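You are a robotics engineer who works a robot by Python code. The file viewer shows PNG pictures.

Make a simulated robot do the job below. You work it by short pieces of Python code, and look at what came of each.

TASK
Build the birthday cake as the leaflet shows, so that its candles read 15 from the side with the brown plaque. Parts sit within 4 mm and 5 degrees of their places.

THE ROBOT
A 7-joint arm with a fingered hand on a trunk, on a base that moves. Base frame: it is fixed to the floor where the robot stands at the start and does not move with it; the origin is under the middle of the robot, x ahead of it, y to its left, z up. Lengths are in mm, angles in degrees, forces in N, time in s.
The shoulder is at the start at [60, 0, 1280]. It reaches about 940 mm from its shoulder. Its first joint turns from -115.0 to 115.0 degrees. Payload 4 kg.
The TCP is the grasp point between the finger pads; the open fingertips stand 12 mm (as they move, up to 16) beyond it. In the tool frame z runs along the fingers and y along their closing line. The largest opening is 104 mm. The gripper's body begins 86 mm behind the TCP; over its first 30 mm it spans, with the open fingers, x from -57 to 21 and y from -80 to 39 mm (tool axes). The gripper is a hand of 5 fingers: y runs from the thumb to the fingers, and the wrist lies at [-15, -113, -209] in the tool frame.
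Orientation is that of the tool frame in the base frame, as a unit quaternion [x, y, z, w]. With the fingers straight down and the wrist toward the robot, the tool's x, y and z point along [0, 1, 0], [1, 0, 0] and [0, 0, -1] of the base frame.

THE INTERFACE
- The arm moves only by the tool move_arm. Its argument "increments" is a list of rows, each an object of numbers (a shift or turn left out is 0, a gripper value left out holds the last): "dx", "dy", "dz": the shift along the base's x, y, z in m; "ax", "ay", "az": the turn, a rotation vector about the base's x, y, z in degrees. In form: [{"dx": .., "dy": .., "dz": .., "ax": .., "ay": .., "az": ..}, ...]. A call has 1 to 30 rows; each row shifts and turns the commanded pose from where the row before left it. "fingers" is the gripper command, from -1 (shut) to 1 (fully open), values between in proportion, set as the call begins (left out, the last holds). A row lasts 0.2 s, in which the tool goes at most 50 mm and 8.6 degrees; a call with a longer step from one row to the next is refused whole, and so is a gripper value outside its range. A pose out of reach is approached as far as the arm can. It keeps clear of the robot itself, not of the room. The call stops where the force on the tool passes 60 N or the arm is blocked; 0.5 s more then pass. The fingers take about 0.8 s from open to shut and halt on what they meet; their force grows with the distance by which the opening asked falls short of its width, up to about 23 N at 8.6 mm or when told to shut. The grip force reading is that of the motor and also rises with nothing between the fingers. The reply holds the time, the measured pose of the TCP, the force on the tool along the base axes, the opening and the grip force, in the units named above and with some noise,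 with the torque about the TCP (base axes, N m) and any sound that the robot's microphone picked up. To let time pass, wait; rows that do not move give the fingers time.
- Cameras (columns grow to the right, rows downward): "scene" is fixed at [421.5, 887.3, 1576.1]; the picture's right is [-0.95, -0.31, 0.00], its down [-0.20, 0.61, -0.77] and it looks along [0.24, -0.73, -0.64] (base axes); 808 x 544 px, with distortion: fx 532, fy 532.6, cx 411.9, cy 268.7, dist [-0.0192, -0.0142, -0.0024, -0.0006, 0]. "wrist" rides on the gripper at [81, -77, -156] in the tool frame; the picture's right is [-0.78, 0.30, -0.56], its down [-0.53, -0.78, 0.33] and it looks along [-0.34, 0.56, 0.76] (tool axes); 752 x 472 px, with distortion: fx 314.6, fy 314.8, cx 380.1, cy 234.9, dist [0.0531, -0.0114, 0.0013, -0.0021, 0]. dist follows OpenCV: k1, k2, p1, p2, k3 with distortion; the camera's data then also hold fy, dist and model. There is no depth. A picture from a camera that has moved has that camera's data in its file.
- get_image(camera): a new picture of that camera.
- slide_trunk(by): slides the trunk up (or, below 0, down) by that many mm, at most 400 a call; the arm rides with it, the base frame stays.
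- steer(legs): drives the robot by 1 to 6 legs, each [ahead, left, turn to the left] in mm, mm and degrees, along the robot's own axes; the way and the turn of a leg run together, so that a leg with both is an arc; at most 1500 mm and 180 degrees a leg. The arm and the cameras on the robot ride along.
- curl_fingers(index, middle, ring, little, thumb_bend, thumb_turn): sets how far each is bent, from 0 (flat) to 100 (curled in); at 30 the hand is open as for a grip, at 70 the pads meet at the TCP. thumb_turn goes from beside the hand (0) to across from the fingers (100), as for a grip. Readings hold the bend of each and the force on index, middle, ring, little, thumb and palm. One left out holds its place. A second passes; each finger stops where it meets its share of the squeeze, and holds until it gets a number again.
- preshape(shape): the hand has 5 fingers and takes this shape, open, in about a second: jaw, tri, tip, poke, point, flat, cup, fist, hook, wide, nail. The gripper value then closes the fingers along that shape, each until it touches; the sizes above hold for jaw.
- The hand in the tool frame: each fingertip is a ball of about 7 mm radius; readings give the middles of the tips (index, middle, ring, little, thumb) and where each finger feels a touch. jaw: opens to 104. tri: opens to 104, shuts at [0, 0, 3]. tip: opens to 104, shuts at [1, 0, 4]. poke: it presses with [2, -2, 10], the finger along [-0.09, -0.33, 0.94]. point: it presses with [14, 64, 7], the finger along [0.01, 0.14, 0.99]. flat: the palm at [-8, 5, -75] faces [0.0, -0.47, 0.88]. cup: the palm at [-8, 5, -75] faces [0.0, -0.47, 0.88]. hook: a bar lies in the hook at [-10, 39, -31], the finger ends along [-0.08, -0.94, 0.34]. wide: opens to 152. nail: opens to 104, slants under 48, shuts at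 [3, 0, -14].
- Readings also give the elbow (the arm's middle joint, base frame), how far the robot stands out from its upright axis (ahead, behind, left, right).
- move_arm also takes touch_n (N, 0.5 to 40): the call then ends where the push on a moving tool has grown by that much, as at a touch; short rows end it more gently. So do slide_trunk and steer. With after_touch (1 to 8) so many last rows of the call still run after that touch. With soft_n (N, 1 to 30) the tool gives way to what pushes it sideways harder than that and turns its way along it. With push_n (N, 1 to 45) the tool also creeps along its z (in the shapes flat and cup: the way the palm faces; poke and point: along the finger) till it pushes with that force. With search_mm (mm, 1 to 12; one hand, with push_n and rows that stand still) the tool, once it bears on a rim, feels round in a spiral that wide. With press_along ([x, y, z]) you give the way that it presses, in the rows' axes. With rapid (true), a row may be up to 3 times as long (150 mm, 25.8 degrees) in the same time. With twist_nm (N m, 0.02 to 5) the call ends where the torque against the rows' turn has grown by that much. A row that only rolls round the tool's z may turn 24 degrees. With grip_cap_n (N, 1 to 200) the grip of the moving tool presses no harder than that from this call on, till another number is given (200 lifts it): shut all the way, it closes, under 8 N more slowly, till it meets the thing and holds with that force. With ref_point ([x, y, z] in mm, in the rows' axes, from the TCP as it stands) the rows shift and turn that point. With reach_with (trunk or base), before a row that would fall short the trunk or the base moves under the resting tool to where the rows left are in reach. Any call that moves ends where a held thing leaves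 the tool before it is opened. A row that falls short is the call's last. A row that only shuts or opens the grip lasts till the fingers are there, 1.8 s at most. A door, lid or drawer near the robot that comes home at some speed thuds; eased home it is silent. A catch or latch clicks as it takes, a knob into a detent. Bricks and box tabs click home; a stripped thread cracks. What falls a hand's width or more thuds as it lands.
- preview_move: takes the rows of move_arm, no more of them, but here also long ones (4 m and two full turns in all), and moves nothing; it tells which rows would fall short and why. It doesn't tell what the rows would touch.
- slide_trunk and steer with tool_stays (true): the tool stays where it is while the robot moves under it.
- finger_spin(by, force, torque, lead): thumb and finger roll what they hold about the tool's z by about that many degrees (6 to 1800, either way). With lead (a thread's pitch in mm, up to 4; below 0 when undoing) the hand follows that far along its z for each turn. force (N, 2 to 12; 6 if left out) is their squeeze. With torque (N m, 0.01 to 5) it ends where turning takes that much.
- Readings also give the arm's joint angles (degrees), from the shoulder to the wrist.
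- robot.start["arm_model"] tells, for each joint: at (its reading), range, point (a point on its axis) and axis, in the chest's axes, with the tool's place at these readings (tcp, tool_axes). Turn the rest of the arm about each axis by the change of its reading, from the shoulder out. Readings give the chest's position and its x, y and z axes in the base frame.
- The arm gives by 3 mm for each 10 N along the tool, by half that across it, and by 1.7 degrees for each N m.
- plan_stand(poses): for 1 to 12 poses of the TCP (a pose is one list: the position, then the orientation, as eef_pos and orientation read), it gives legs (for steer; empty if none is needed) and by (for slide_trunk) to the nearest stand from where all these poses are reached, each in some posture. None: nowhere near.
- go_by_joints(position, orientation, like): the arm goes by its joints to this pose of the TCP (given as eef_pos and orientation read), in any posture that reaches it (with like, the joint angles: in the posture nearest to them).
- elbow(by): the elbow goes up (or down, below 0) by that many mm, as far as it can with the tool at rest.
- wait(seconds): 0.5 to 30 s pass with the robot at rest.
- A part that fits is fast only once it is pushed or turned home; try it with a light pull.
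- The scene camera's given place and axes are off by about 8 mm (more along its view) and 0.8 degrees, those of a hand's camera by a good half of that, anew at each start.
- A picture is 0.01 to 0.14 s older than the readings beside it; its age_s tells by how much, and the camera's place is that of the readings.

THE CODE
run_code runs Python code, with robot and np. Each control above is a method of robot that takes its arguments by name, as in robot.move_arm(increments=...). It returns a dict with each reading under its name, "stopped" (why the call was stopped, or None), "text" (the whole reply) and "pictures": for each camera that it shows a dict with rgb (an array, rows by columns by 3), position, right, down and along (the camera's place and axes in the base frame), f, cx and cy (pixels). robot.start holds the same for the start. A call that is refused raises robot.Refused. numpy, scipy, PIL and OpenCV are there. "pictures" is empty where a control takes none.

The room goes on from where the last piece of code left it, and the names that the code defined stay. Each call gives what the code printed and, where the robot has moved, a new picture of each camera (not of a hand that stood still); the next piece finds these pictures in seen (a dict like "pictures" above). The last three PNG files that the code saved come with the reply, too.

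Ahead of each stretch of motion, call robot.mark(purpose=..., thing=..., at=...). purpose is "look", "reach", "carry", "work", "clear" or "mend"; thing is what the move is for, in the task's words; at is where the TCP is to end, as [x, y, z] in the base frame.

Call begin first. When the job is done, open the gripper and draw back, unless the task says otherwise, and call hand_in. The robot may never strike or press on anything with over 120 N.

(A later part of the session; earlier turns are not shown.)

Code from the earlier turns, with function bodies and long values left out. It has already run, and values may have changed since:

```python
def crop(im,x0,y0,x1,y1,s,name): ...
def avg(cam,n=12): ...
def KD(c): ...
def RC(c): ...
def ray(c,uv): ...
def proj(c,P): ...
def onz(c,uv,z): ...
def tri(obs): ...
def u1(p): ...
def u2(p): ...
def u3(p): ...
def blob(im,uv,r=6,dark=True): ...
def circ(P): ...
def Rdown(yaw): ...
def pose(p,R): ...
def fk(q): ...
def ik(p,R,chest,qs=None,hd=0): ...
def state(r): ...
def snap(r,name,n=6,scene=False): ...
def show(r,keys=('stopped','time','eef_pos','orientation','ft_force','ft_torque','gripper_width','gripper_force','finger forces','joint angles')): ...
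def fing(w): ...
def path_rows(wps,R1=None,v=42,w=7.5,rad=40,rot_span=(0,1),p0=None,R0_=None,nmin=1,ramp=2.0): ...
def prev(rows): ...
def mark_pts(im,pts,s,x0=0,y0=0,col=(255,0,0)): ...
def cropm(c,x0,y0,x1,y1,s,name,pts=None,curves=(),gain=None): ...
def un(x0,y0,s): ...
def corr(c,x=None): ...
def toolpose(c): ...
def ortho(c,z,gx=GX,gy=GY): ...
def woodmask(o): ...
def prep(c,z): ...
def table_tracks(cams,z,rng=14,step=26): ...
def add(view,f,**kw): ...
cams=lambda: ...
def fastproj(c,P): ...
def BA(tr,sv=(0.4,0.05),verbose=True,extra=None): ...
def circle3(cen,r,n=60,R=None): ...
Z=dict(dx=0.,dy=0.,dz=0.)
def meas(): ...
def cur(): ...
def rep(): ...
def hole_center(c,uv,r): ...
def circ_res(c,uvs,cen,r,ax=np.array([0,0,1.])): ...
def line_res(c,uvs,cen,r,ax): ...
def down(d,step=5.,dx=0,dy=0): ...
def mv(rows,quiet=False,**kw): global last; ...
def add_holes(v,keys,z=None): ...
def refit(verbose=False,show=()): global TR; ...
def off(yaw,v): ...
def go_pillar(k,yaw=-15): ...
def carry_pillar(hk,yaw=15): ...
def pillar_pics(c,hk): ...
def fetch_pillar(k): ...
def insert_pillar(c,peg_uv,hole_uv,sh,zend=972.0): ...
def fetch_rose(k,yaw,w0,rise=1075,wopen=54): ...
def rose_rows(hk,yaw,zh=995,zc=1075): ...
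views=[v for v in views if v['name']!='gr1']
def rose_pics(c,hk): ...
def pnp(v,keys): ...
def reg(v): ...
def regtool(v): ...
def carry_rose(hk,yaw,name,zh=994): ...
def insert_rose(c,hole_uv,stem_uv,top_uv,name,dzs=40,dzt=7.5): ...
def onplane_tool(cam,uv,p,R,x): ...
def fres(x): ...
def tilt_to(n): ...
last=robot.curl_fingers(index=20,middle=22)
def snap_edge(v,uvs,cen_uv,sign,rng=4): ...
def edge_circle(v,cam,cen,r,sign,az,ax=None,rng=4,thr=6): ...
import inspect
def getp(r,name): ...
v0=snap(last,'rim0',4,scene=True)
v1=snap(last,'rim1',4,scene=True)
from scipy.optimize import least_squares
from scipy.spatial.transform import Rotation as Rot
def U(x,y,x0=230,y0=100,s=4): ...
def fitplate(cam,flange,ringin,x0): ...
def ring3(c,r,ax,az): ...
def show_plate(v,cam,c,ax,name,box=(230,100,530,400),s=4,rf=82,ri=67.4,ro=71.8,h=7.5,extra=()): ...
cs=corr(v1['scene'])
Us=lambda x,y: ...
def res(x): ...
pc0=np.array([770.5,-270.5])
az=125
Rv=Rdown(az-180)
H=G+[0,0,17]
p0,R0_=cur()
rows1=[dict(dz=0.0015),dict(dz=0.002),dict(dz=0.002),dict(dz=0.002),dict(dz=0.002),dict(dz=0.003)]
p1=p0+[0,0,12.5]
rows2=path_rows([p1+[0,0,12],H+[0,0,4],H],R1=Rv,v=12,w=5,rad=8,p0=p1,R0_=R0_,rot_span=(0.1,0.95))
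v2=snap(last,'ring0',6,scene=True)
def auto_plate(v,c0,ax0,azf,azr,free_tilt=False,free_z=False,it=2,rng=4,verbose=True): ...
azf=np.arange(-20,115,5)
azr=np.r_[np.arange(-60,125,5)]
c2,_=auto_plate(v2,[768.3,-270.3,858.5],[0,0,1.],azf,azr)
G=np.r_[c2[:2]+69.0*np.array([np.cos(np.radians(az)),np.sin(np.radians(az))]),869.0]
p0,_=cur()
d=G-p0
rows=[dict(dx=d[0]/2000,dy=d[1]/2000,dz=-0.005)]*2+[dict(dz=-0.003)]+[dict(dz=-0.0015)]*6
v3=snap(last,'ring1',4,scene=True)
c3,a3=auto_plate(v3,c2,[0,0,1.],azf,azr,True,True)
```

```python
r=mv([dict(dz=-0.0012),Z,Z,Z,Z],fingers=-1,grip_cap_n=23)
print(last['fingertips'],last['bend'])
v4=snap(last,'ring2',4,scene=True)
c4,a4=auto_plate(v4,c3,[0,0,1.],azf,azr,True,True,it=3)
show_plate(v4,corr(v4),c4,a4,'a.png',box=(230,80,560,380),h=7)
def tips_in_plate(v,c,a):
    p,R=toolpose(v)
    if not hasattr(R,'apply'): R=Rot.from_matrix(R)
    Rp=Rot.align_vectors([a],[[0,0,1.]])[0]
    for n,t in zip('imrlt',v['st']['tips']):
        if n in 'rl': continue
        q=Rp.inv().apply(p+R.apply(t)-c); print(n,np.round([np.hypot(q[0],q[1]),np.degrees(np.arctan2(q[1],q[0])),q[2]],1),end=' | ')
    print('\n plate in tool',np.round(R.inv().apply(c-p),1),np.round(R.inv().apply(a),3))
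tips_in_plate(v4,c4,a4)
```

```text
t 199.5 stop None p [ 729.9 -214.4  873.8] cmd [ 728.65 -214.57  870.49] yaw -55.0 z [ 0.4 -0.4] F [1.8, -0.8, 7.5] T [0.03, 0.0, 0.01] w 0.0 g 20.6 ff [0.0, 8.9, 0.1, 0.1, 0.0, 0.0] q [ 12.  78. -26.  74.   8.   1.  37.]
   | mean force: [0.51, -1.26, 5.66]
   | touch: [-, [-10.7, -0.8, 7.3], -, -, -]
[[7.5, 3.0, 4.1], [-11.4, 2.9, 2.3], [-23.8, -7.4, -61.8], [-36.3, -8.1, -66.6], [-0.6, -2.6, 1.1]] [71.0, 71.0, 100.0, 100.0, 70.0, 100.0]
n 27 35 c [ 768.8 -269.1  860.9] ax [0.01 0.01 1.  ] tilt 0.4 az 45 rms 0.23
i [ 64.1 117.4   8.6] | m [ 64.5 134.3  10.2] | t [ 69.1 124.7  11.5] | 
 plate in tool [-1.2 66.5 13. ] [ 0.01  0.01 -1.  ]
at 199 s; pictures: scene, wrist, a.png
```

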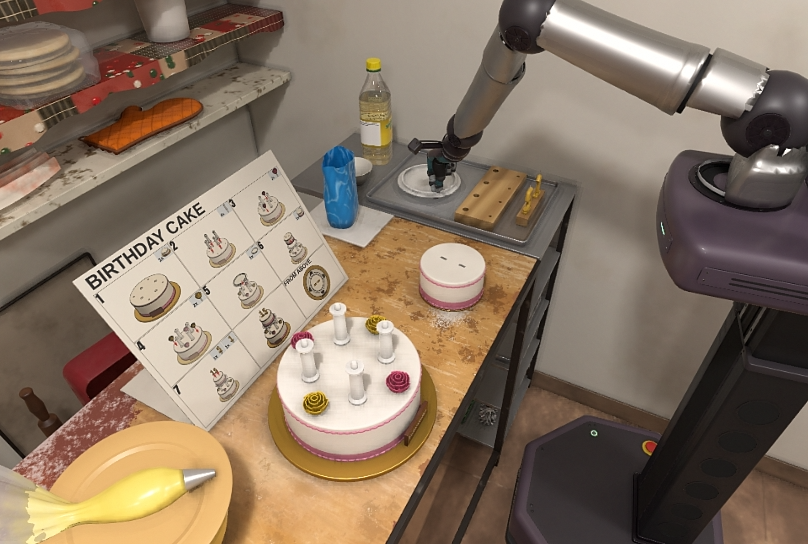

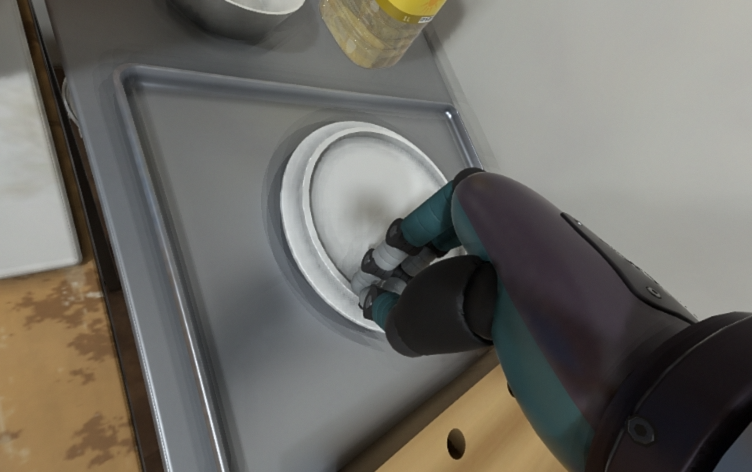

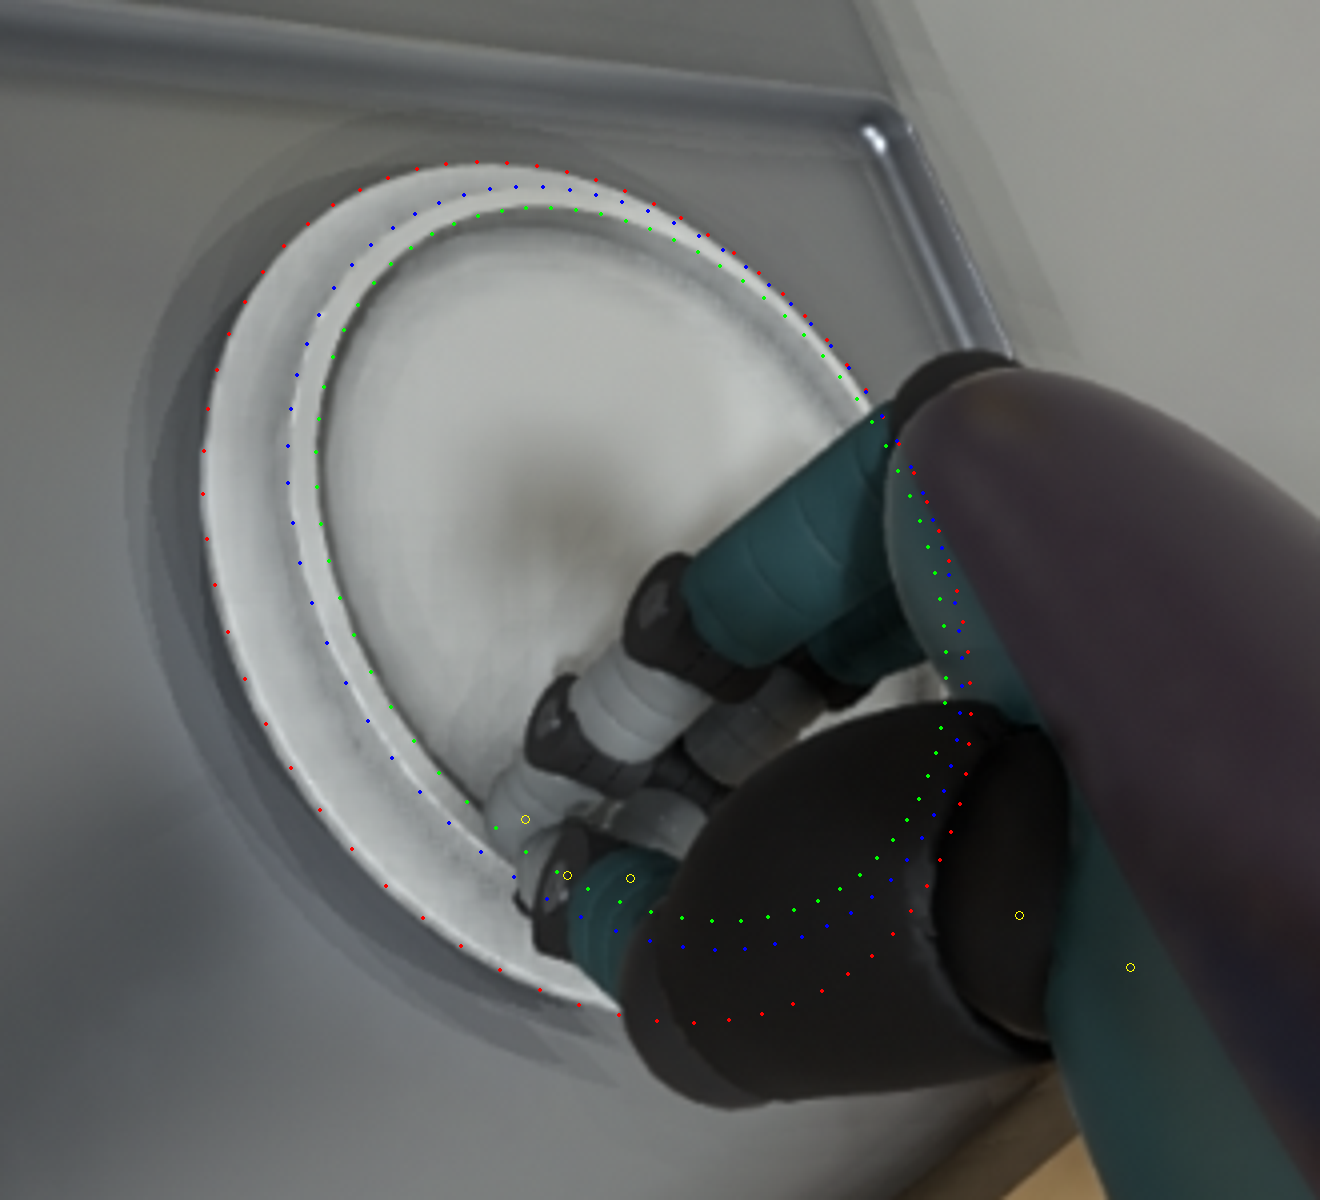

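```python
def on_tool_x(v,uv,x):
    cam=corr(v); p,R=toolpose(v)
    if not hasattr(R,'apply'): R=Rot.from_matrix(R)
    o=R.inv().apply(np.array(cam['position'])-p); d=R.inv().apply(np.array(ray(cam,uv)).ravel())
    t=(x-o[0])/d[0]; return np.round(o+t*d,1)
U2=lambda x,y:U(x,y,230,80,4)
print('v3 index DIP',on_tool_x(v3,U2(562,648),16.5),'PIP',on_tool_x(v3,U2(661,537),18),'MCP',on_tool_x(v3,U2(945,395),12))
print('v3 thumb IP',on_tool_x(v3,U2(525,970),9.5))
print('v4 index DIP',on_tool_x(v4,U2(548,718),15.5),'PIP',on_tool_x(v4,U2(653,603),17.5))
print('v4 thumb IP',on_tool_x(v4,U2(558,885),8.5))
cropm(v2,0,0,752,472,2,'a.png')
cropm(v2['scene'],330,110,590,260,6,'b.png')
cropm(v3,250,150,560,400,5,'c.png',gain=1.6)
print(list(views.keys()))
```

```text
v3 index DIP [16.5 24.7 -6.7] PIP [ 18.   34.2 -29.2] MCP [ 12.   37.  -74.8]
v3 thumb IP [  9.5 -24.4 -17.5]
v4 index DIP [15.5 11.8 -9.2] PIP [ 17.5  21.1 -32.9]
v4 thumb IP [  8.5 -12.1 -16.1]
Traceback (most recent call last):
  File "code76", line 13, in <module>
    cropm(v3,250,150,560,400,5,'c.png',gain=1.6)
    ~~~~~^^^^^^^^^^^^^^^^^^^^^^^^^^^^^^^^^^^^^^^
  File "code8", line 15, in cropm
    if gain: im=(im-gain[0])*255/(gain[1]-gain[0])
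                    ~~~~^^^
TypeError: 'float' object is not subscriptable
at 199 s; pictures: a.png, b.png
```

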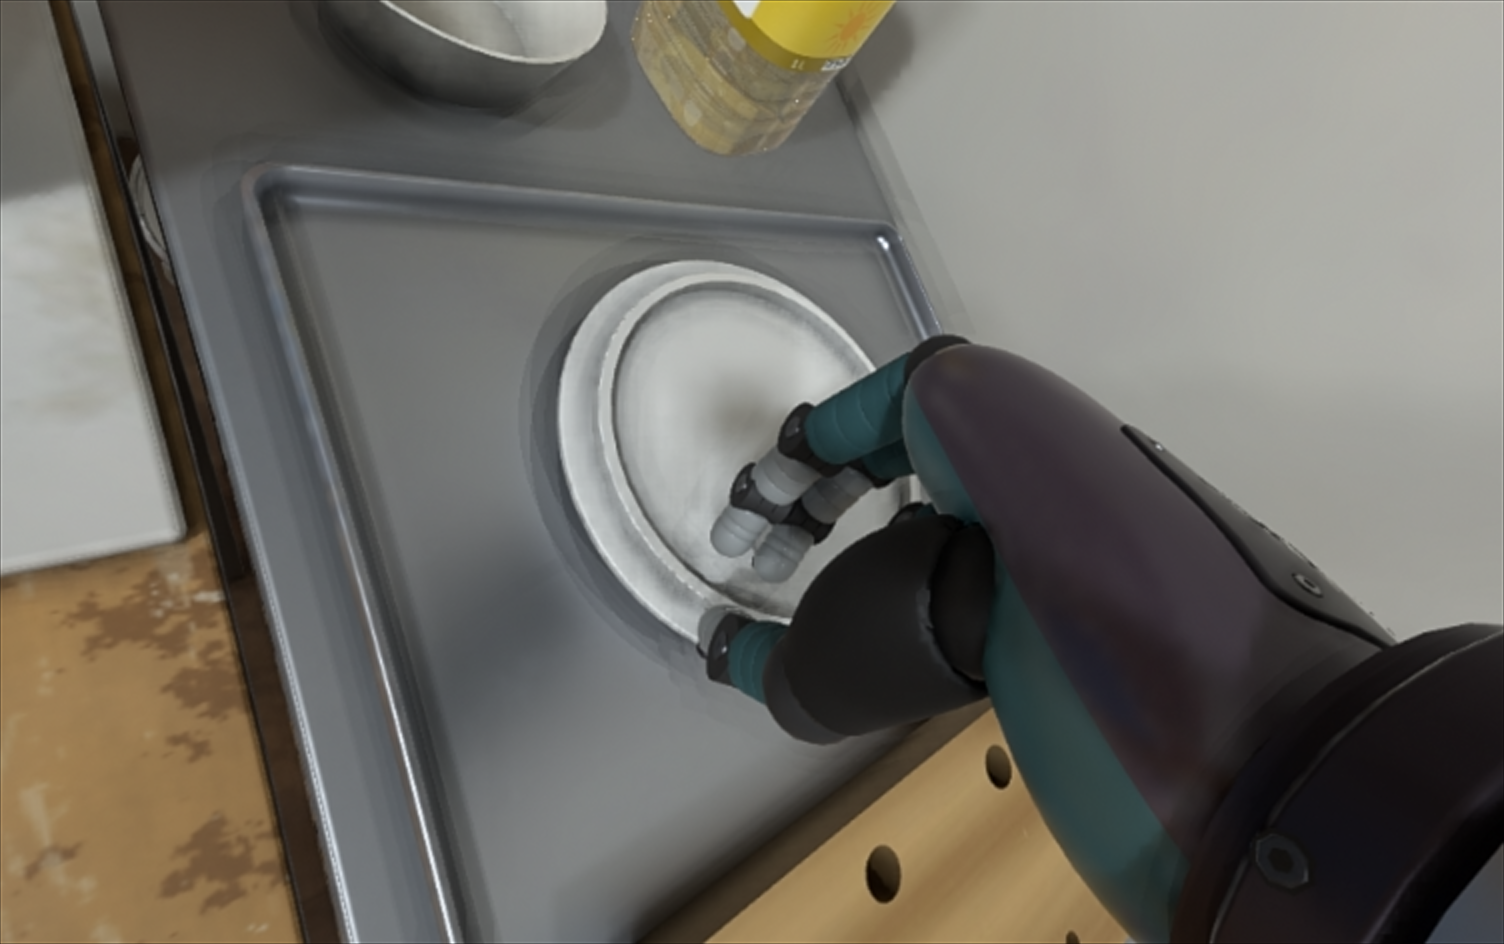

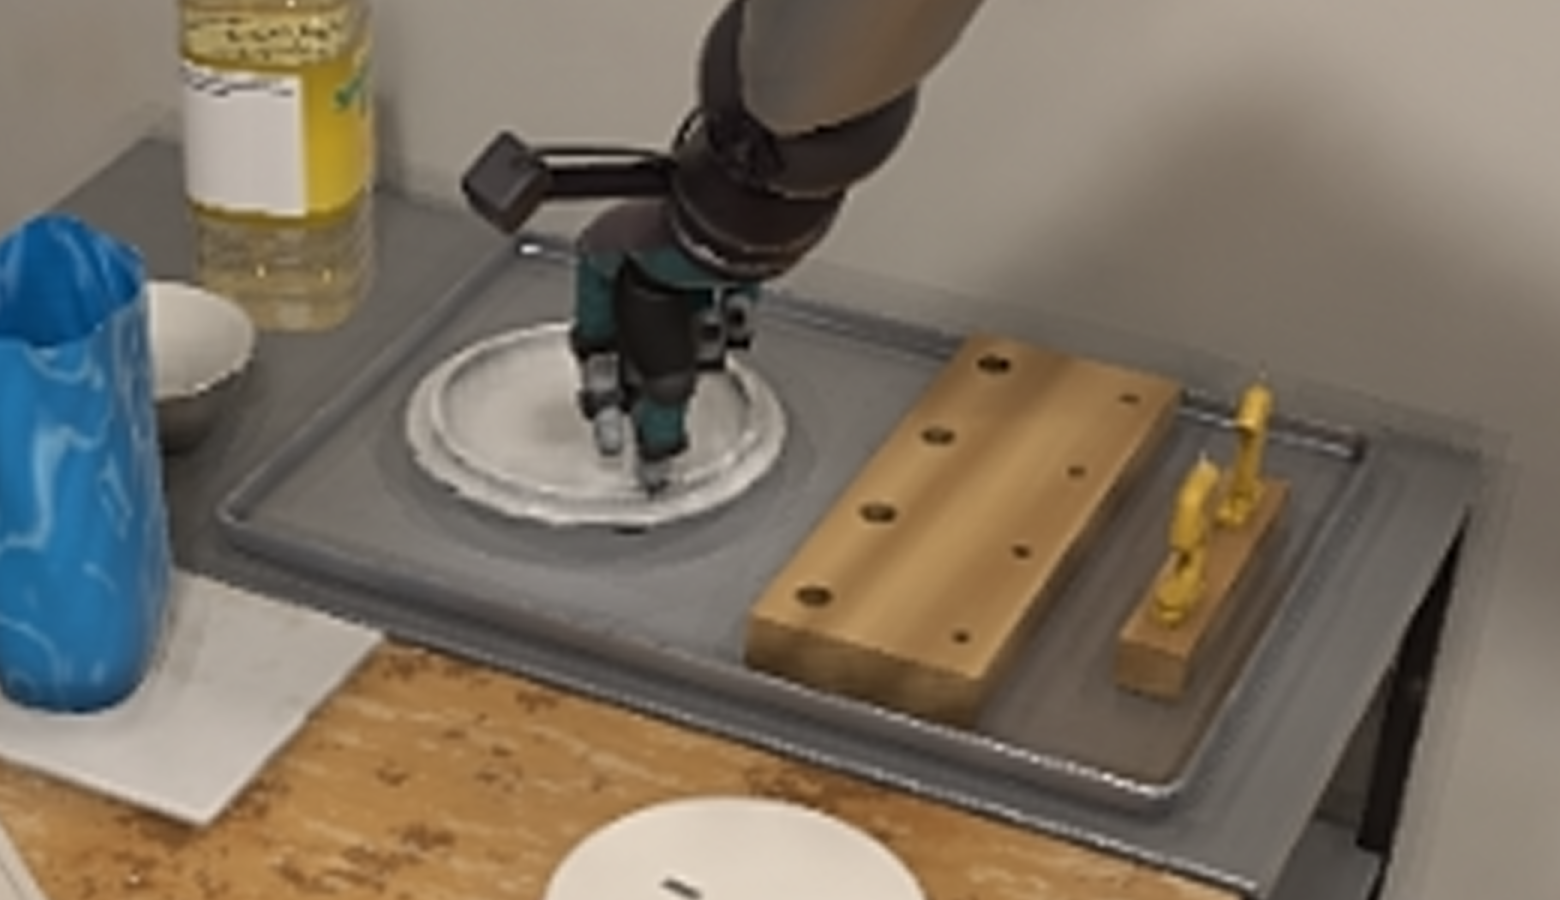

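```python
cropm(v2,110,60,470,160,4,'a.png',gain=(50,170))
cropm(v0,170,70,490,250,4,'b.png',gain=(50,170))
cropm(v2['scene'],350,130,440,215,12,'c.png',gain=(40,170))
print(corr(v2)['position'],corr(v0)['position'])
```

```text
[ 750.19 -108.31 1039.82] [ 634.56 -104.79  979.95]
at 199 s; pictures: a.png, b.png, c.png
```

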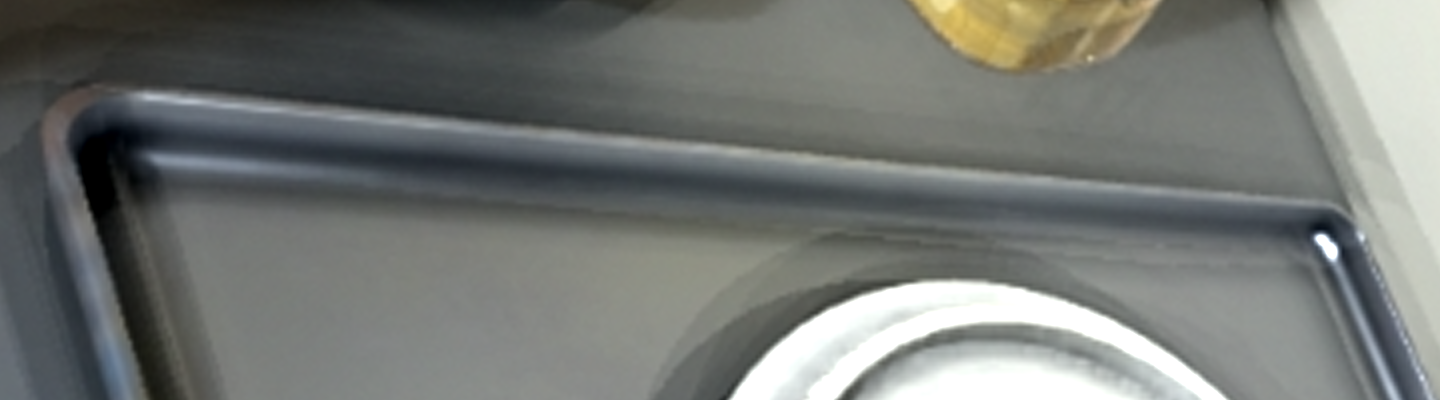

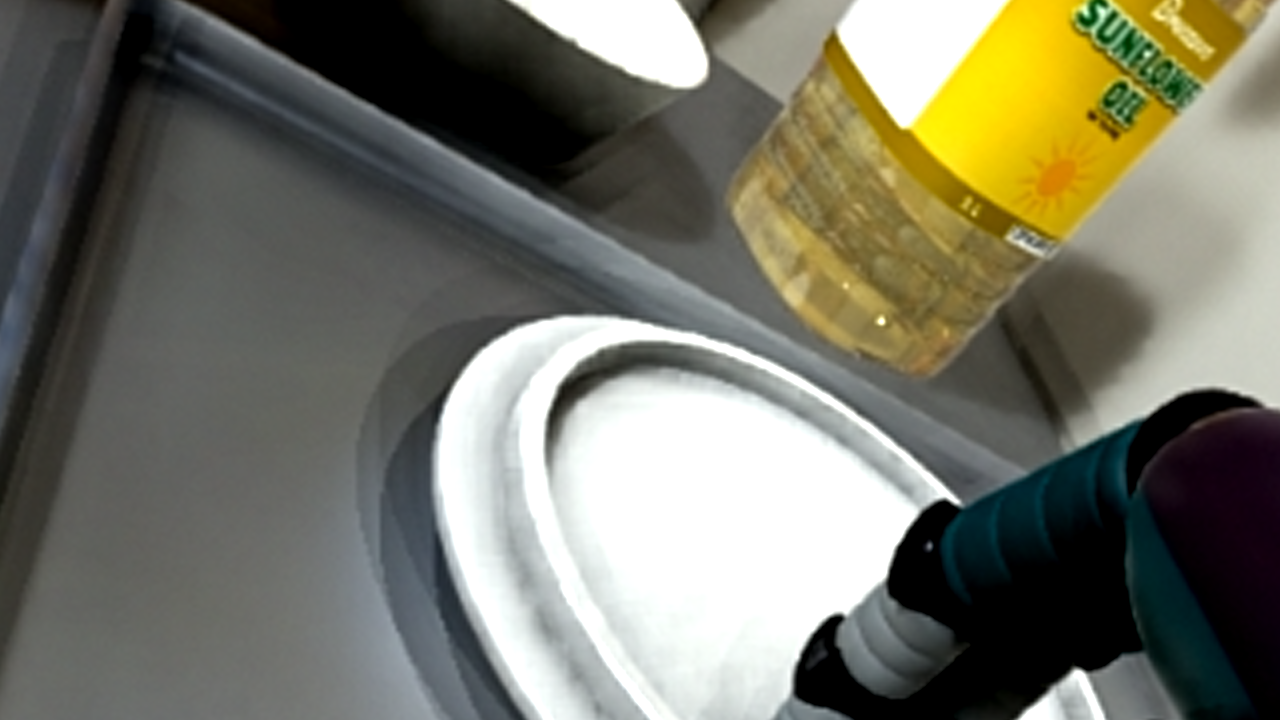

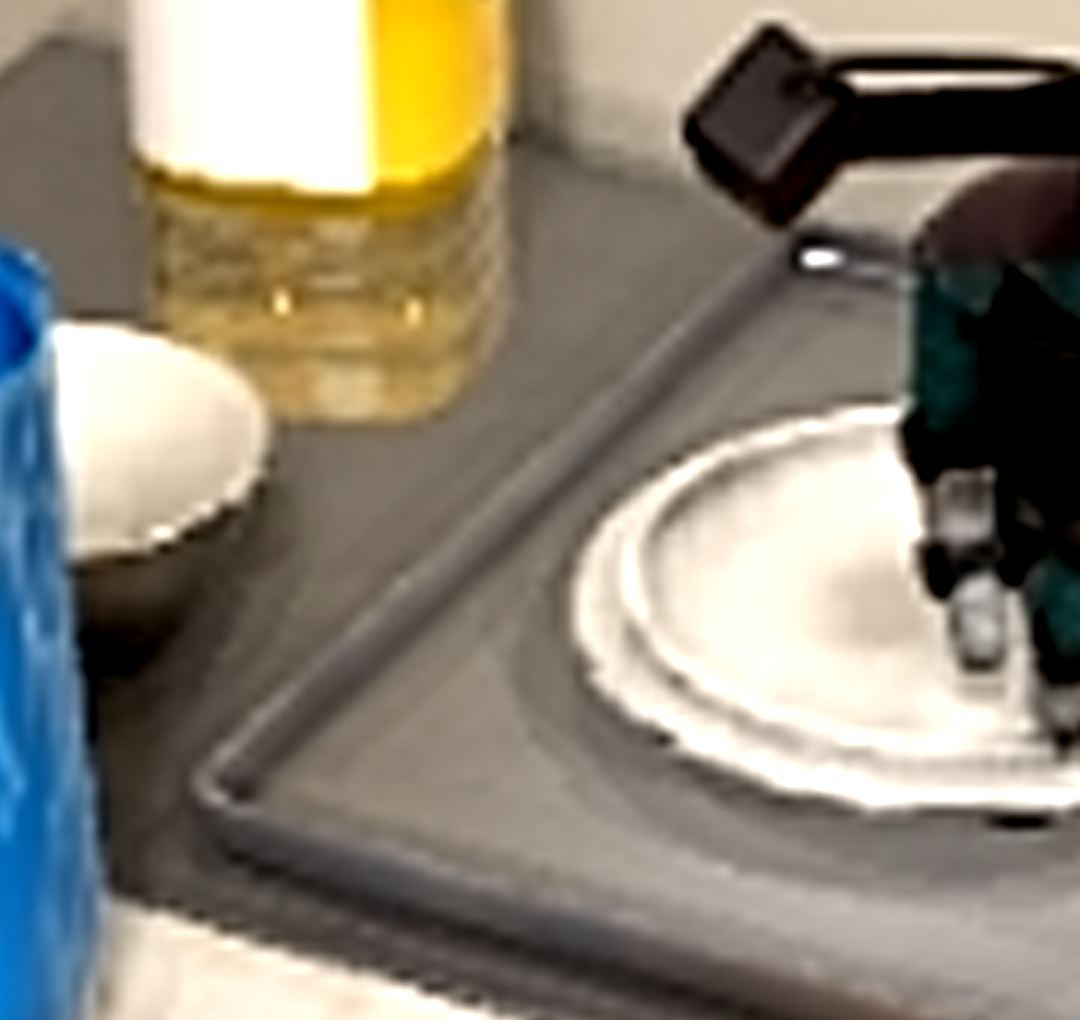

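```python
A=lambda x,y:U(x,y,110,60,4); B=lambda x,y:U(x,y,170,70,4); C=lambda x,y:U(x,y,350,130,12)
e1=np.array([np.cos(np.radians(-9)),np.sin(np.radians(-9)),0]); e2=np.array([-e1[1],e1[0],0])
def uv_(P): return np.round([(P-c2)@e1,(P-c2)@e2,P[2]],1)
for z in (850,855,860,865):
    print('top z',z,[uv_(onz(corr(v2),A(*p),z)) for p in [(200,93),(700,147),(1280,200)]],'|',[uv_(onz(corr(v0),B(*p),z)) for p in [(240,38),(560,195),(1000,455)]],'|',[uv_(onz(cs,C(*p),z)) for p in [(300,680),(520,490)]])
for z in (843,):
    print('foot',[uv_(onz(corr(v2),A(*p),z)) for p in [(200,178),(700,225),(1250,255)]],'|',[uv_(onz(corr(v0),B(*p),z)) for p in [(200,100),(560,300)]],'|',[uv_(onz(cs,C(*p),z)) for p in [(330,725),(540,530)]])
# bowl foot and bottle foot
print('bowl',[uv_(onz(corr(v2),np.array(p)/2,840)) for p in [(420,98),(480,108),(520,103)]],'bottle',[uv_(onz(corr(v2),np.array(p)/2,840)) for p in [(670,110),(730,155)]])
print('bowl rim',[uv_(onz(corr(v2),np.array(p)/2,z)) for z in (880,890) for p in [(460,45),(530,63),(590,45)]])
def Runder(az_fwd,pitch):
    # fingers under, tool z toward az_fwd, pitch = slope of the closing line
    f=np.array([np.cos(np.radians(az_fwd)),np.sin(np.radians(az_fwd)),0]); u=np.array([0,0,1.])
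    a=np.radians(pitch); z=f*np.sin(a)-u*np.cos(a); y=-f*np.cos(a)-u*np.sin(a); x=np.cross(y,z)
    return Rot.from_matrix(np.c_[x,y,z])
def Rover(az_fwd,pitch):
    f=np.array([np.cos(np.radians(az_fwd)),np.sin(np.radians(az_fwd)),0]); u=np.array([0,0,1.])
    a=np.radians(pitch); z=f*np.sin(a)-u*np.cos(a); y=f*np.cos(a)+u*np.sin(a); x=np.cross(y,z)
    return Rot.from_matrix(np.c_[x,y,z])
print(robot.start['arm_model'])
```

```text
top z 850 [array([114.5, 118.9, 850. ]), array([114.2,  41.6, 850. ]), array([ 114.5, -125.5,  850. ])] | [array([121.9, 116.7, 850. ]), array([133. ,  44.7, 850. ]), array([ 126.7, -109.2,  850. ])] | [array([115.7,  82.3, 850. ]), array([112.8, -10.3, 850. ])]
top z 855 [array([110.3, 119.9, 855. ]), array([110.1,  44.6, 855. ]), array([ 110.3, -118. ,  855. ])] | [array([111.1, 117.8, 855. ]), array([121.8,  48.5, 855. ]), array([115.7, -99.4, 855. ])] | [array([111.4,  89.2, 855. ]), array([108.4,  -2.8, 855. ])]
top z 860 [array([106.2, 121. , 860. ]), array([105.9,  47.7, 860. ]), array([ 106.2, -110.5,  860. ])] | [array([100.3, 118.8, 860. ]), array([110.6,  52.2, 860. ]), array([104.8, -89.7, 860. ])] | [array([107. ,  96.2, 860. ]), array([104.1,   4.8, 860. ])]
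top z 865 [array([102., 122., 865.]), array([101.8,  50.8, 865. ]), array([ 102. , -103.1,  865. ])] | [array([ 89.6, 119.8, 865. ]), array([ 99.4,  56. , 865. ]), array([ 93.8, -80. , 865. ])] | [array([102.7, 103.1, 865. ]), array([ 99.8,  12.4, 865. ])]
foot [array([105.1, 121. , 843. ]), array([102.3,  43.2, 843. ]), array([ 101.9, -113.2,  843. ])] | [array([104. , 120.2, 843. ]), array([ 98.9,  43.7, 843. ])] | [array([106.8,  85.3, 843. ]), array([106.2,  -7.5, 843. ])]
bowl [array([156. ,  79.8, 840. ]), array([156.3,  59.3, 840. ]), array([162.2,  42.4, 840. ])] bottle [array([174.5, -32.6, 840. ]), array([153.9, -59.8, 840. ])]
bowl rim [array([138.8,  78.2, 880. ]), array([138.2,  56.9, 880. ]), array([152.6,  30.6, 880. ]), array([127.4,  83.2, 890. ]), array([126.8,  63.2, 890. ]), array([140.4,  38.5, 890. ])]
{'at': [42.78, 23.53, -24.74, 116.23, -112.82, -47.02, 65.06], 'range': [[-112.0, 112.0], [-18.0, 155.0], [-147.0, 147.0], [2.0, 152.0], [-164.0, 164.0], [-115.0, 115.0], [-172.0, 172.0]], 'point': [[59.1, 0.4, -99.8], [59.1, 0.5, 0.2], [89.8, -28.0, 96.5], [161.4, -94.3, 321.2], [179.8, -168.6, 239.4], [218.9, -326.5, 65.6], [261.0, -326.5, 9.7]], 'axis': [[0.0007, -0.0004, -1.0], [0.6791, 0.734, 0.0002], [0.2923, -0.2708, 0.9172], [0.8986, 0.4059, -0.1666], [0.1642, -0.6633, -0.7301], [-0.7235, 0.4221, -0.5462], [0.6024, -0.0001, -0.7982]], 'slides': [False, False, False, False, False, False, False], 'tcp': [332.5, -311.5, -143.5], 'tool_axes': [[0.0004, 1.0, 0.0002], [1.0, -0.0004, 0.0008], [0.0008, 0.0002, -1.0]]}
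at 199 s; pictures: none, as the robot has not moved
```

```python
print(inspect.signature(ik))
ch=np.array(last['chest position'])
try: print(ik(np.array([700,-260,858.]),Runder(-11,45),ch))
except Exception as e: print('E',e)
def ps(p,R):
    r=robot.plan_stand(poses=[list(map(float,p))+list(map(float,R.as_quat()))])
    return {k:r[k] for k in r if k in('legs','by')} if r else None
for nm,F in (('under',Runder),('over',Rover)):
    for p,azf_,pit in (((690,-258,858),-11,42),((715,-262,858),-11,55),((760,-270,910),-11,70),((760,-270,960),-11,100),((623,430,1018),-9,90),((623,430,1018),-9,110),((678,355,1018),81,90),((678,355,1018),81,110)):
        print(nm,p,azf_,pit,ps(p,F(azf_,pit)))
```

```text
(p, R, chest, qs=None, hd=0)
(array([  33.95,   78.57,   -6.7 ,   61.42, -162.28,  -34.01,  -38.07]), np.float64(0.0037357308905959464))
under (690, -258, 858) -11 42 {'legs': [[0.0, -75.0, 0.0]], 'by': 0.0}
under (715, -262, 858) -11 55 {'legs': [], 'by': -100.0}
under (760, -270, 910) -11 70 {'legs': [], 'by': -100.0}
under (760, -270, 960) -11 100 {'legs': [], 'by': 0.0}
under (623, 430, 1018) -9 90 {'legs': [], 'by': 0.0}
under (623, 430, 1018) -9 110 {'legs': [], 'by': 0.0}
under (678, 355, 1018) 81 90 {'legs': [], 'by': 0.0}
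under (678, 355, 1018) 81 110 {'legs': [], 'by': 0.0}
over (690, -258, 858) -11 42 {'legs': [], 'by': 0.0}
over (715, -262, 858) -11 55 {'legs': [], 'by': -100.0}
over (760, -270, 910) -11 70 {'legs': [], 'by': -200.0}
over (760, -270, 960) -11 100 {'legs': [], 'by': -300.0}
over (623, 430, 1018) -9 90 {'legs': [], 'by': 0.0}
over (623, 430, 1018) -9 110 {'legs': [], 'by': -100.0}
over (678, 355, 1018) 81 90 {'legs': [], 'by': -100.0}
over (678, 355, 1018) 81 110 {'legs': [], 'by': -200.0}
at 199 s; pictures: scene, wrist
```

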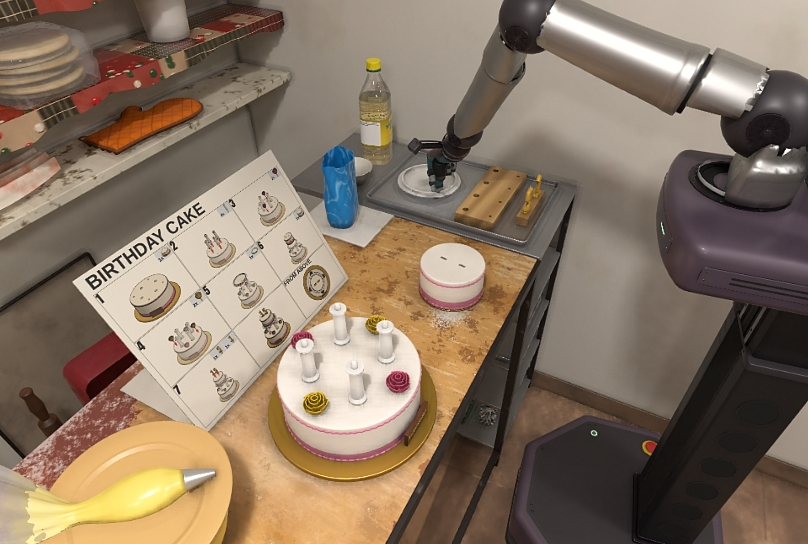

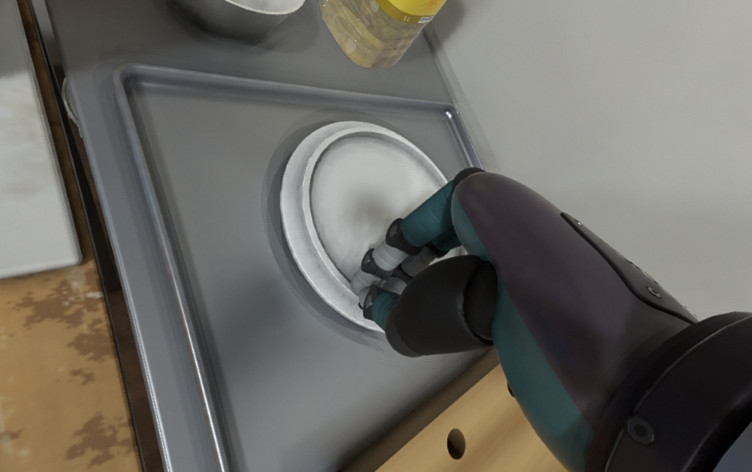

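```python
def tri_tool(v,uvw,uvs):
    cw=corr(v); cs_=corr(v['scene'])
    O=[np.array(cw['position']),np.array(cs_['position'])]; D=[np.array(ray(cw,uvw)).ravel(),np.array(ray(cs_,uvs)).ravel()]
    D=[d/np.linalg.norm(d) for d in D]
    t=np.linalg.lstsq(np.c_[D[0],-D[1]],O[1]-O[0],rcond=None)[0]
    P=O[0]+t[0]*D[0]; gap=np.linalg.norm(P-O[1]-t[1]*D[1])
    p,R=toolpose(v)
    if not hasattr(R,'apply'): R=Rot.from_matrix(R)
    return np.round(R.inv().apply(P-p),1),round(gap,1)
for nm,a,b in (('tip',(555,643),(601,566)),('DIP',(592,548),(586,516)),('PIP',(692,428),(590,432)),('MCP',(960,325),(672,312))):
    print(nm,tri_tool(v0,U(*a),Us(*b)))
for nm,a,b in (('tip',(543,697),(625,582)),('DIP',(578,590),(607,540)),('PIP',(680,474),(603,455)),('MCP',(960,325),(672,312))):
    print(nm,tri_tool(v1,U(*a),Us(*b)))
print([ (k,np.round(views[k]['st']['tips'][0]) if 'st' in views[k] else None) for k in views])
```

```text
tip (array([ 6.6, 22.3,  8.8]), np.float64(0.0))
DIP (array([ 14.8,  28.1, -10.5]), np.float64(1.2))
PIP (array([ 19.5,  33.5, -38.4]), np.float64(1.2))
MCP (array([ 14.8,  28.7, -81. ]), np.float64(0.7))
tip (array([ 5. , 13.2,  9.3]), np.float64(1.7))
DIP (array([ 14.5,  20.5, -10.5]), np.float64(2.6))
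PIP (array([ 17. ,  29.2, -34.5]), np.float64(2.5))
MCP (array([ 15.1,  28.2, -81.4]), np.float64(0.4))
Traceback (most recent call last):
  File "code80", line 14, in <module>
    print([ (k,np.round(views[k]['st']['tips'][0]) if 'st' in views[k] else None) for k in views])
                                                              ~~~~~^^^
TypeError: list indices must be integers or slices, not dict
at 199 s; pictures: none, as the robot has not moved
```

```python
pcen=np.array([768.6,-269.3,0]); TRAY=843.6
def scoop_pose(s_,h,pit,ytip=29.0,lat=0.0):
    R=Runder(-9,pit); tip=pcen+e1*s_+e2*lat+np.array([0,0,TRAY+h])
    return tip-R.apply([-0.3,ytip,4.0]),R
KEY=[(-96,60,22),(-96,8,22),(-87.4,8,24),(-66,22,50),(-58,32,66),(-31,32,72),(-31,120,95)]
def Ryp(yaw,pit):  # tool y toward yaw, fingers side down by pit
    return Runder(yaw-180,pit)
q=np.array(last['joint angles'])
for dz in (0,-100,-150):
    print('trunk',dz)
    qs=q.copy()
    for t in np.linspace(0,1,7):
        R=Ryp(-55+226*t,22*min(1,2*t)); p=np.array([728,-214,960])*(1-t)+t*(scoop_pose(*KEY[0])[0]+[0,0,-dz])
        qs,e=ik(p,R,ch,qs); 
        if dz==-100: print('  roll',np.round(qs),round(e,2))
    for k in KEY:
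        p,R=scoop_pose(*k); qs,e=ik(p,R,ch+[0,0,dz],qs); print('  ',k,np.round(p),np.round(qs),round(e,2))
    for t in np.linspace(0.25,1,4):
        p=(1-t)*scoop_pose(*KEY[-1])[0]+t*np.array([630,428,1040]); qs,e=ik(p,Runder(-9,100),ch+[0,0,dz],qs); print('   carry',np.round(qs),round(e,2))
```

```text
trunk 0
   (-96, 60, 22) [ 699. -259.  918.] [  58.   97.   78.   53.  -90.   89. -171.] 42.09
   (-96, 8, 22) [ 699. -259.  866.] [  57.  100.   73.   50.  -90.   83. -171.] 46.74
   (-87.4, 8, 24) [ 707. -260.  867.] [  57.  100.   73.   50.  -90.   81. -171.] 46.12
   (-66, 22, 50) [ 719. -262.  890.] [  69.   96.   68.   66.  -90.   55. -171.] 8.37
   (-58, 32, 66) [ 719. -262.  904.] [  78.   99.   68.   76. -101.   39. -167.] 0.0
   (-31, 32, 72) [ 743. -266.  904.] [  77.  101.   69.   73. -104.   32. -166.] 0.0
   (-31, 120, 95) [ 732. -264.  992.] [  92.  113.   81.   87. -130.   24. -161.] 0.0
   carry [ 102.  152.   87.  111. -163.   46. -166.] 0.01
   carry [ 102.  154.   76.  124. -163.   56. -163.] 74.28
   carry [  17.   91.   55.  118. -163.   96.  -52.] 0.01
   carry [ -10.   96.   67.   98. -153.  105.  -56.] 0.0
trunk -100
  roll [ 12.  66. -25.  80.   5.   6.  34.] 0.0
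  roll [ 45.  64.  16.  73.  -8.  17. -17.] 0.0
  roll [ 51.  72.  30.  56. -12.  45. -57.] 0.0
  roll [ 47.  77.  32.  42. -18.  66. -89.] 0.0
  roll [  46.   79.   35.   37.  -24.   79. -124.] 0.0
  roll [  45.   78.   36.   37.  -32.   86. -158.] 0.0
  roll [  60.   91.   87.   56.  -90.   99. -171.] 37.89
   (-96, 60, 22) [ 699. -259.  918.] [  60.   91.   87.   56.  -90.   99. -171.] 37.89
   (-96, 8, 22) [ 699. -259.  866.] [  59.   94.   82.   55.  -90.   94. -171.] 39.32
   (-87.4, 8, 24) [ 707. -260.  867.] [  59.   94.   82.   55.  -90.   92. -171.] 38.95
   (-66, 22, 50) [ 719. -262.  890.] [  73.   91.   79.   71.  -90.   66. -171.] 5.25
   (-58, 32, 66) [ 719. -262.  904.] [  82.   94.   80.   82.  -99.   51. -167.] 0.0
   (-31, 32, 72) [ 743. -266.  904.] [  81.   97.   80.   81. -103.   45. -167.] 0.0
   (-31, 120, 95) [ 732. -264.  992.] [  93.  105.   88.   94. -121.   32. -160.] 0.0
   carry [  92.  124.   89.  119. -158.   53. -140.] 0.0
   carry [  34.   53.   40.  131. -163.   65.  -35.] 2.11
   carry [   8.   59.   51.  125. -138.   83.  -40.] 0.0
   carry [ -16.   67.   57.  104. -125.   93.  -47.] 0.0
trunk -150
   (-96, 60, 22) [ 699. -259.  918.] [  60.   88.   91.   56.  -90.  105. -171.] 38.05
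   (-96, 8, 22) [ 699. -259.  866.] [  60.   91.   86.   56.  -90.   99. -171.] 37.91
   (-87.4, 8, 24) [ 707. -260.  867.] [  60.   91.   86.   56.  -90.   97. -171.] 37.66
   (-66, 22, 50) [ 719. -262.  890.] [  73.   89.   85.   72.  -90.   73. -171.] 5.25
   (-58, 32, 66) [ 719. -262.  904.] [  83.   93.   87.   84.  -98.   58. -168.] 0.0
   (-31, 32, 72) [ 743. -266.  904.] [  82.   95.   87.   83. -102.   52. -167.] 0.0
   (-31, 120, 95) [ 732. -264.  992.] [  93.  102.   93.   96. -117.   38. -162.] 0.0
   carry [  89.  117.   95.  122. -151.   57. -137.] 0.0
   carry [  64.  101.   86.  133. -163.   82.  -99.] 0.01
   carry [  26.  101.   90.  126. -163.  110.  -88.] 0.0
   carry [  -6.   88.   86.  105. -147.  114.  -71.] 0.0
at 199 s; pictures: none, as the robot has not moved
```

```python
def rows_between(poses,p0=None,R0=None):
    if p0 is None: p0,R0=cur()
    rows=[]
    for p,R in poses:
        d=(np.array(p)-p0)/1000; a=np.degrees((R*R0.inv()).as_rotvec())
        rows.append(dict(dx=float(d[0]),dy=float(d[1]),dz=float(d[2]),ax=float(a[0]),ay=float(a[1]),az=float(a[2]))); p0,R0=np.array(p,float),R
    return rows
for dz in (0,-100):
    print('trunk',dz)
    qs=q.copy()
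    for t in np.linspace(0,1,13):
        R=Ryp(-55-134*t,22*min(1,1.5*t)); p=np.array([728,-214,930])*(1-t)+t*(scoop_pose(*KEY[0])[0]+[0,0,-dz])
        qs,e=ik(p,R,ch,qs); 
        if round(t*12)%2==0: print('  roll',np.round(qs),round(e,2))
    for k in KEY:
        p,R=scoop_pose(*k); qs,e=ik(p,R,ch+[0,0,dz],qs); print('  ',k,np.round(p),np.round(qs),round(e,2))
    for t in np.linspace(0.125,1,8):
        p=(1-t)*scoop_pose(*KEY[-1])[0]+t*np.array([678,360,1040]); qs,e=ik(p,Runder(-9+90*t,100),ch+[0,0,dz],qs); print('   carry',np.round(qs),round(e,2))
poses=[(np.array([728,-214,930])*(1-t)+t*scoop_pose(*KEY[0])[0],Ryp(-55-134*t,22*min(1,1.5*t))) for t in np.linspace(0,1,9)]+[scoop_pose(*k) for k in KEY[1:]]
print(robot.preview_move(increments=rows_between(poses))['text'])
```

```text
trunk 0
  roll [ 12.  70. -25.  78.   6.   5.  35.] 0.0
  roll [  7.  75. -35.  69.  13.  25.  54.] 0.0
  roll [  9.  79. -39.  59.  18.  43.  71.] 0.0
  roll [ 13.  82. -39.  51.  23.  56.  87.] 0.0
  roll [ 17.  83. -39.  47.  29.  64. 104.] 0.0
  roll [ 19.  85. -41.  42.  33.  72. 124.] 0.0
  roll [ 22.  87. -41.  37.  37.  78. 145.] 0.0
   (-96, 60, 22) [ 699. -259.  918.] [ 22.  87. -41.  37.  37.  78. 145.] 0.0
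   (-96, 8, 22) [ 699. -259.  866.] [ 24.  94. -41.  30.  37.  76. 147.] 0.0
   (-87.4, 8, 24) [ 707. -260.  867.] [ 24.  94. -40.  30.  38.  75. 147.] 0.0
   (-66, 22, 50) [ 719. -262.  890.] [ 24.  78. -26.  64.  53.  38. 120.] 0.0
   (-58, 32, 66) [ 719. -262.  904.] [42. 72.  2. 76. 62. 15. 89.] 0.01
   (-31, 32, 72) [ 743. -266.  904.] [50. 76. 15. 73. 63.  8. 78.] 0.0
   (-31, 120, 95) [ 732. -264.  992.] [ 47.  69.   3.  87. 129.  39.  19.] 0.01
   carry [ 47.  69.   5.  94. 124.  49.  13.] 0.0
   carry [ 45.  67.   5.  99. 117.  52.  11.] 0.0
   carry [ 41.  66.   6. 103. 111.  53.   9.] 0.0
   carry [ 37.  64.   8. 106. 105.  53.   9.] 0.0
   carry [ 31.  64.  10. 106. 100.  52.  10.] 0.0
   carry [ 24.  63.  12. 105.  94.  51.  13.] 0.0
   carry [ 17.  63.  13. 101.  88.  50.  18.] 0.0
   carry [ 8. 64. 14. 95. 81. 51. 26.] 0.0
trunk -100
  roll [ 12.  70. -25.  78.   6.   5.  35.] 0.0
  roll [  7.  73. -35.  70.  13.  25.  53.] 0.0
  roll [  8.  75. -39.  61.  17.  45.  69.] 0.0
  roll [ 12.  76. -40.  54.  22.  59.  85.] 0.0
  roll [ 15.  76. -41.  51.  28.  68. 102.] 0.0
  roll [ 17.  76. -43.  47.  31.  77. 122.] 0.0
  roll [ 19.  77. -44.  42.  36.  84. 142.] 0.0
   (-96, 60, 22) [ 699. -259.  918.] [ 19.  77. -44.  42.  36.  84. 142.] 0.0
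   (-96, 8, 22) [ 699. -259.  866.] [ 20.  82. -43.  40.  37.  80. 143.] 0.0
   (-87.4, 8, 24) [ 707. -260.  867.] [ 20.  82. -42.  41.  38.  79. 143.] 0.0
   (-66, 22, 50) [ 719. -262.  890.] [ 19.  67. -33.  70.  53.  46. 121.] 0.0
   (-58, 32, 66) [ 719. -262.  904.] [ 28.  61. -20.  82.  73.  30.  92.] 0.0
   (-31, 32, 72) [ 743. -266.  904.] [ 31.  62. -14.  81.  82.  27.  82.] 0.0
   (-31, 120, 95) [ 732. -264.  992.] [ 32.  56. -18.  94. 125.  45.  41.] 0.0
   carry [ 31.  55. -16. 101. 124.  56.  31.] 0.0
   carry [ 28.  52. -14. 107. 118.  60.  28.] 0.0
   carry [ 25.  50. -13. 111. 112.  62.  26.] 0.0
   carry [ 20.  48. -11. 113. 107.  63.  24.] 0.0
   carry [ 15.  47.  -9. 113. 102.  63.  24.] 0.0
   carry [  9.  46.  -6. 111.  97.  62.  26.] 0.0
   carry [  3.  47.  -3. 107.  92.  61.  30.] 0.0
   carry [ -4.  48.  -1. 100.  86.  62.  35.] 0.0
every row is in reach
fingertips at the last pose, as now bent (base frame): [[735.0, -271.0, 987.0], [736.0, -253.0, 987.0], [674.0, -230.0, 992.0], [671.0, -218.0, 993.0], [733.0, -263.0, 993.0]]
at 199 s; pictures: scene, wrist
```

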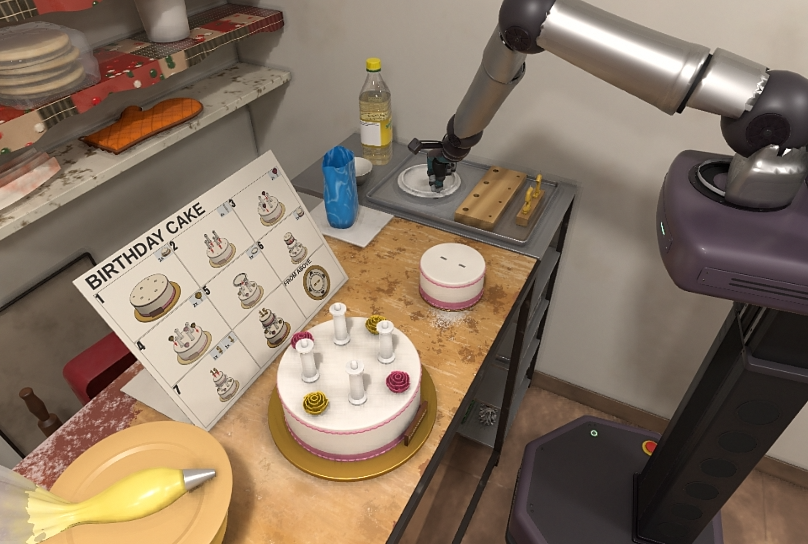

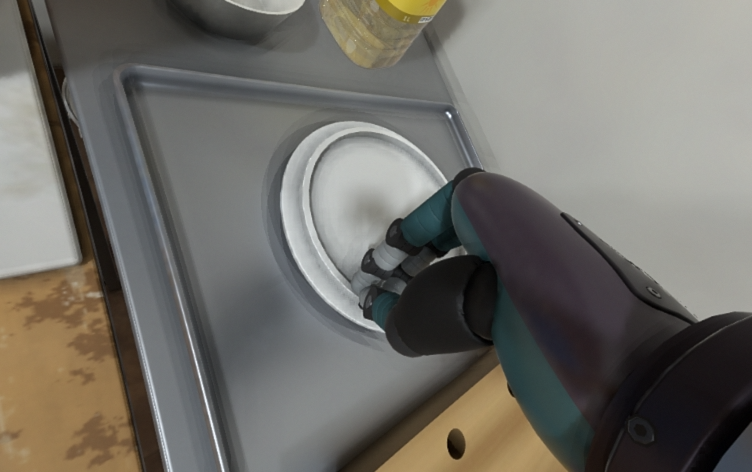

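```python
pH,RH=scoop_pose(-97,32,22)
robot.mark(purpose='mend', thing='separator plate', at=[float(x) for x in pH])
p0,R0_=cur()
poses=[(p0+[0,0,6],R0_),(p0+[0,0,16],R0_)]
N=20
pM,_=scoop_pose(-97,62,22)
for i in range(1,N+1):
    t=i/N; u=0.35*(t*t*(3-2*t))+0.65*t
    P=np.r_[p0[:2]*(1-u)+pM[:2]*u, p0[2]+16+(pM[2]-p0[2]-16)*min(1,np.sin(min(1,t*3)*np.pi/2))]
    poses.append((P,Ryp(-55-134*u,22*min(1,1.3*u))))
rows=rows_between(poses)
print(max(np.linalg.norm([r['ax'],r['ay'],r['az']]) for r in rows))
t=robot.preview_move(increments=rows)['text']; print(t)
assert 'every row is in reach' in t
r=mv(rows)
last=robot.slide_trunk(by=-100,tool_stays=True); rep()
print(last['elbow'],last['chest position'],cur()[0])
```

```text
8.037549598852443
every row is in reach
fingertips at the last pose, as now bent (base frame): [[695.0, -264.0, 914.0], [697.0, -247.0, 915.0], [685.0, -231.0, 978.0], [686.0, -219.0, 983.0], [701.0, -257.0, 918.0]]
t 204.5 stop None p [ 697.1 -257.2  918.4] cmd [ 697.82 -258.39  920.17] yaw 171.0 z [20.5 -3.5] F [0.0, 0.2, 0.1] T [0.02, 0.01, 0.03] w 0.0 g 23.3 ff [0.0, 0.0, 0.0, 0.0, 0.0, 0.0] q [ 20.  88. -44.  38.  39.  78. 144.]
t 206.5 stop None p [ 697.4 -256.6  919. ] cmd [ 697.82 -258.39  920.17] yaw 171.1 z [20.6 -3.5] F [-0.3, 0.4, 0.2] T [0.0, -0.03, -0.01] w 0.0 g 23.0 ff [0.1, 0.0, 0.1, 0.1, 0.0, 0.0] q [ 18.  77. -47.  44.  38.  84. 141.]
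[512.2, 10.4, 1264.9] [128.7, 113.5, 1185.1] [ 697.82 -258.39  920.17]
at 206 s; pictures: scene, wrist
```

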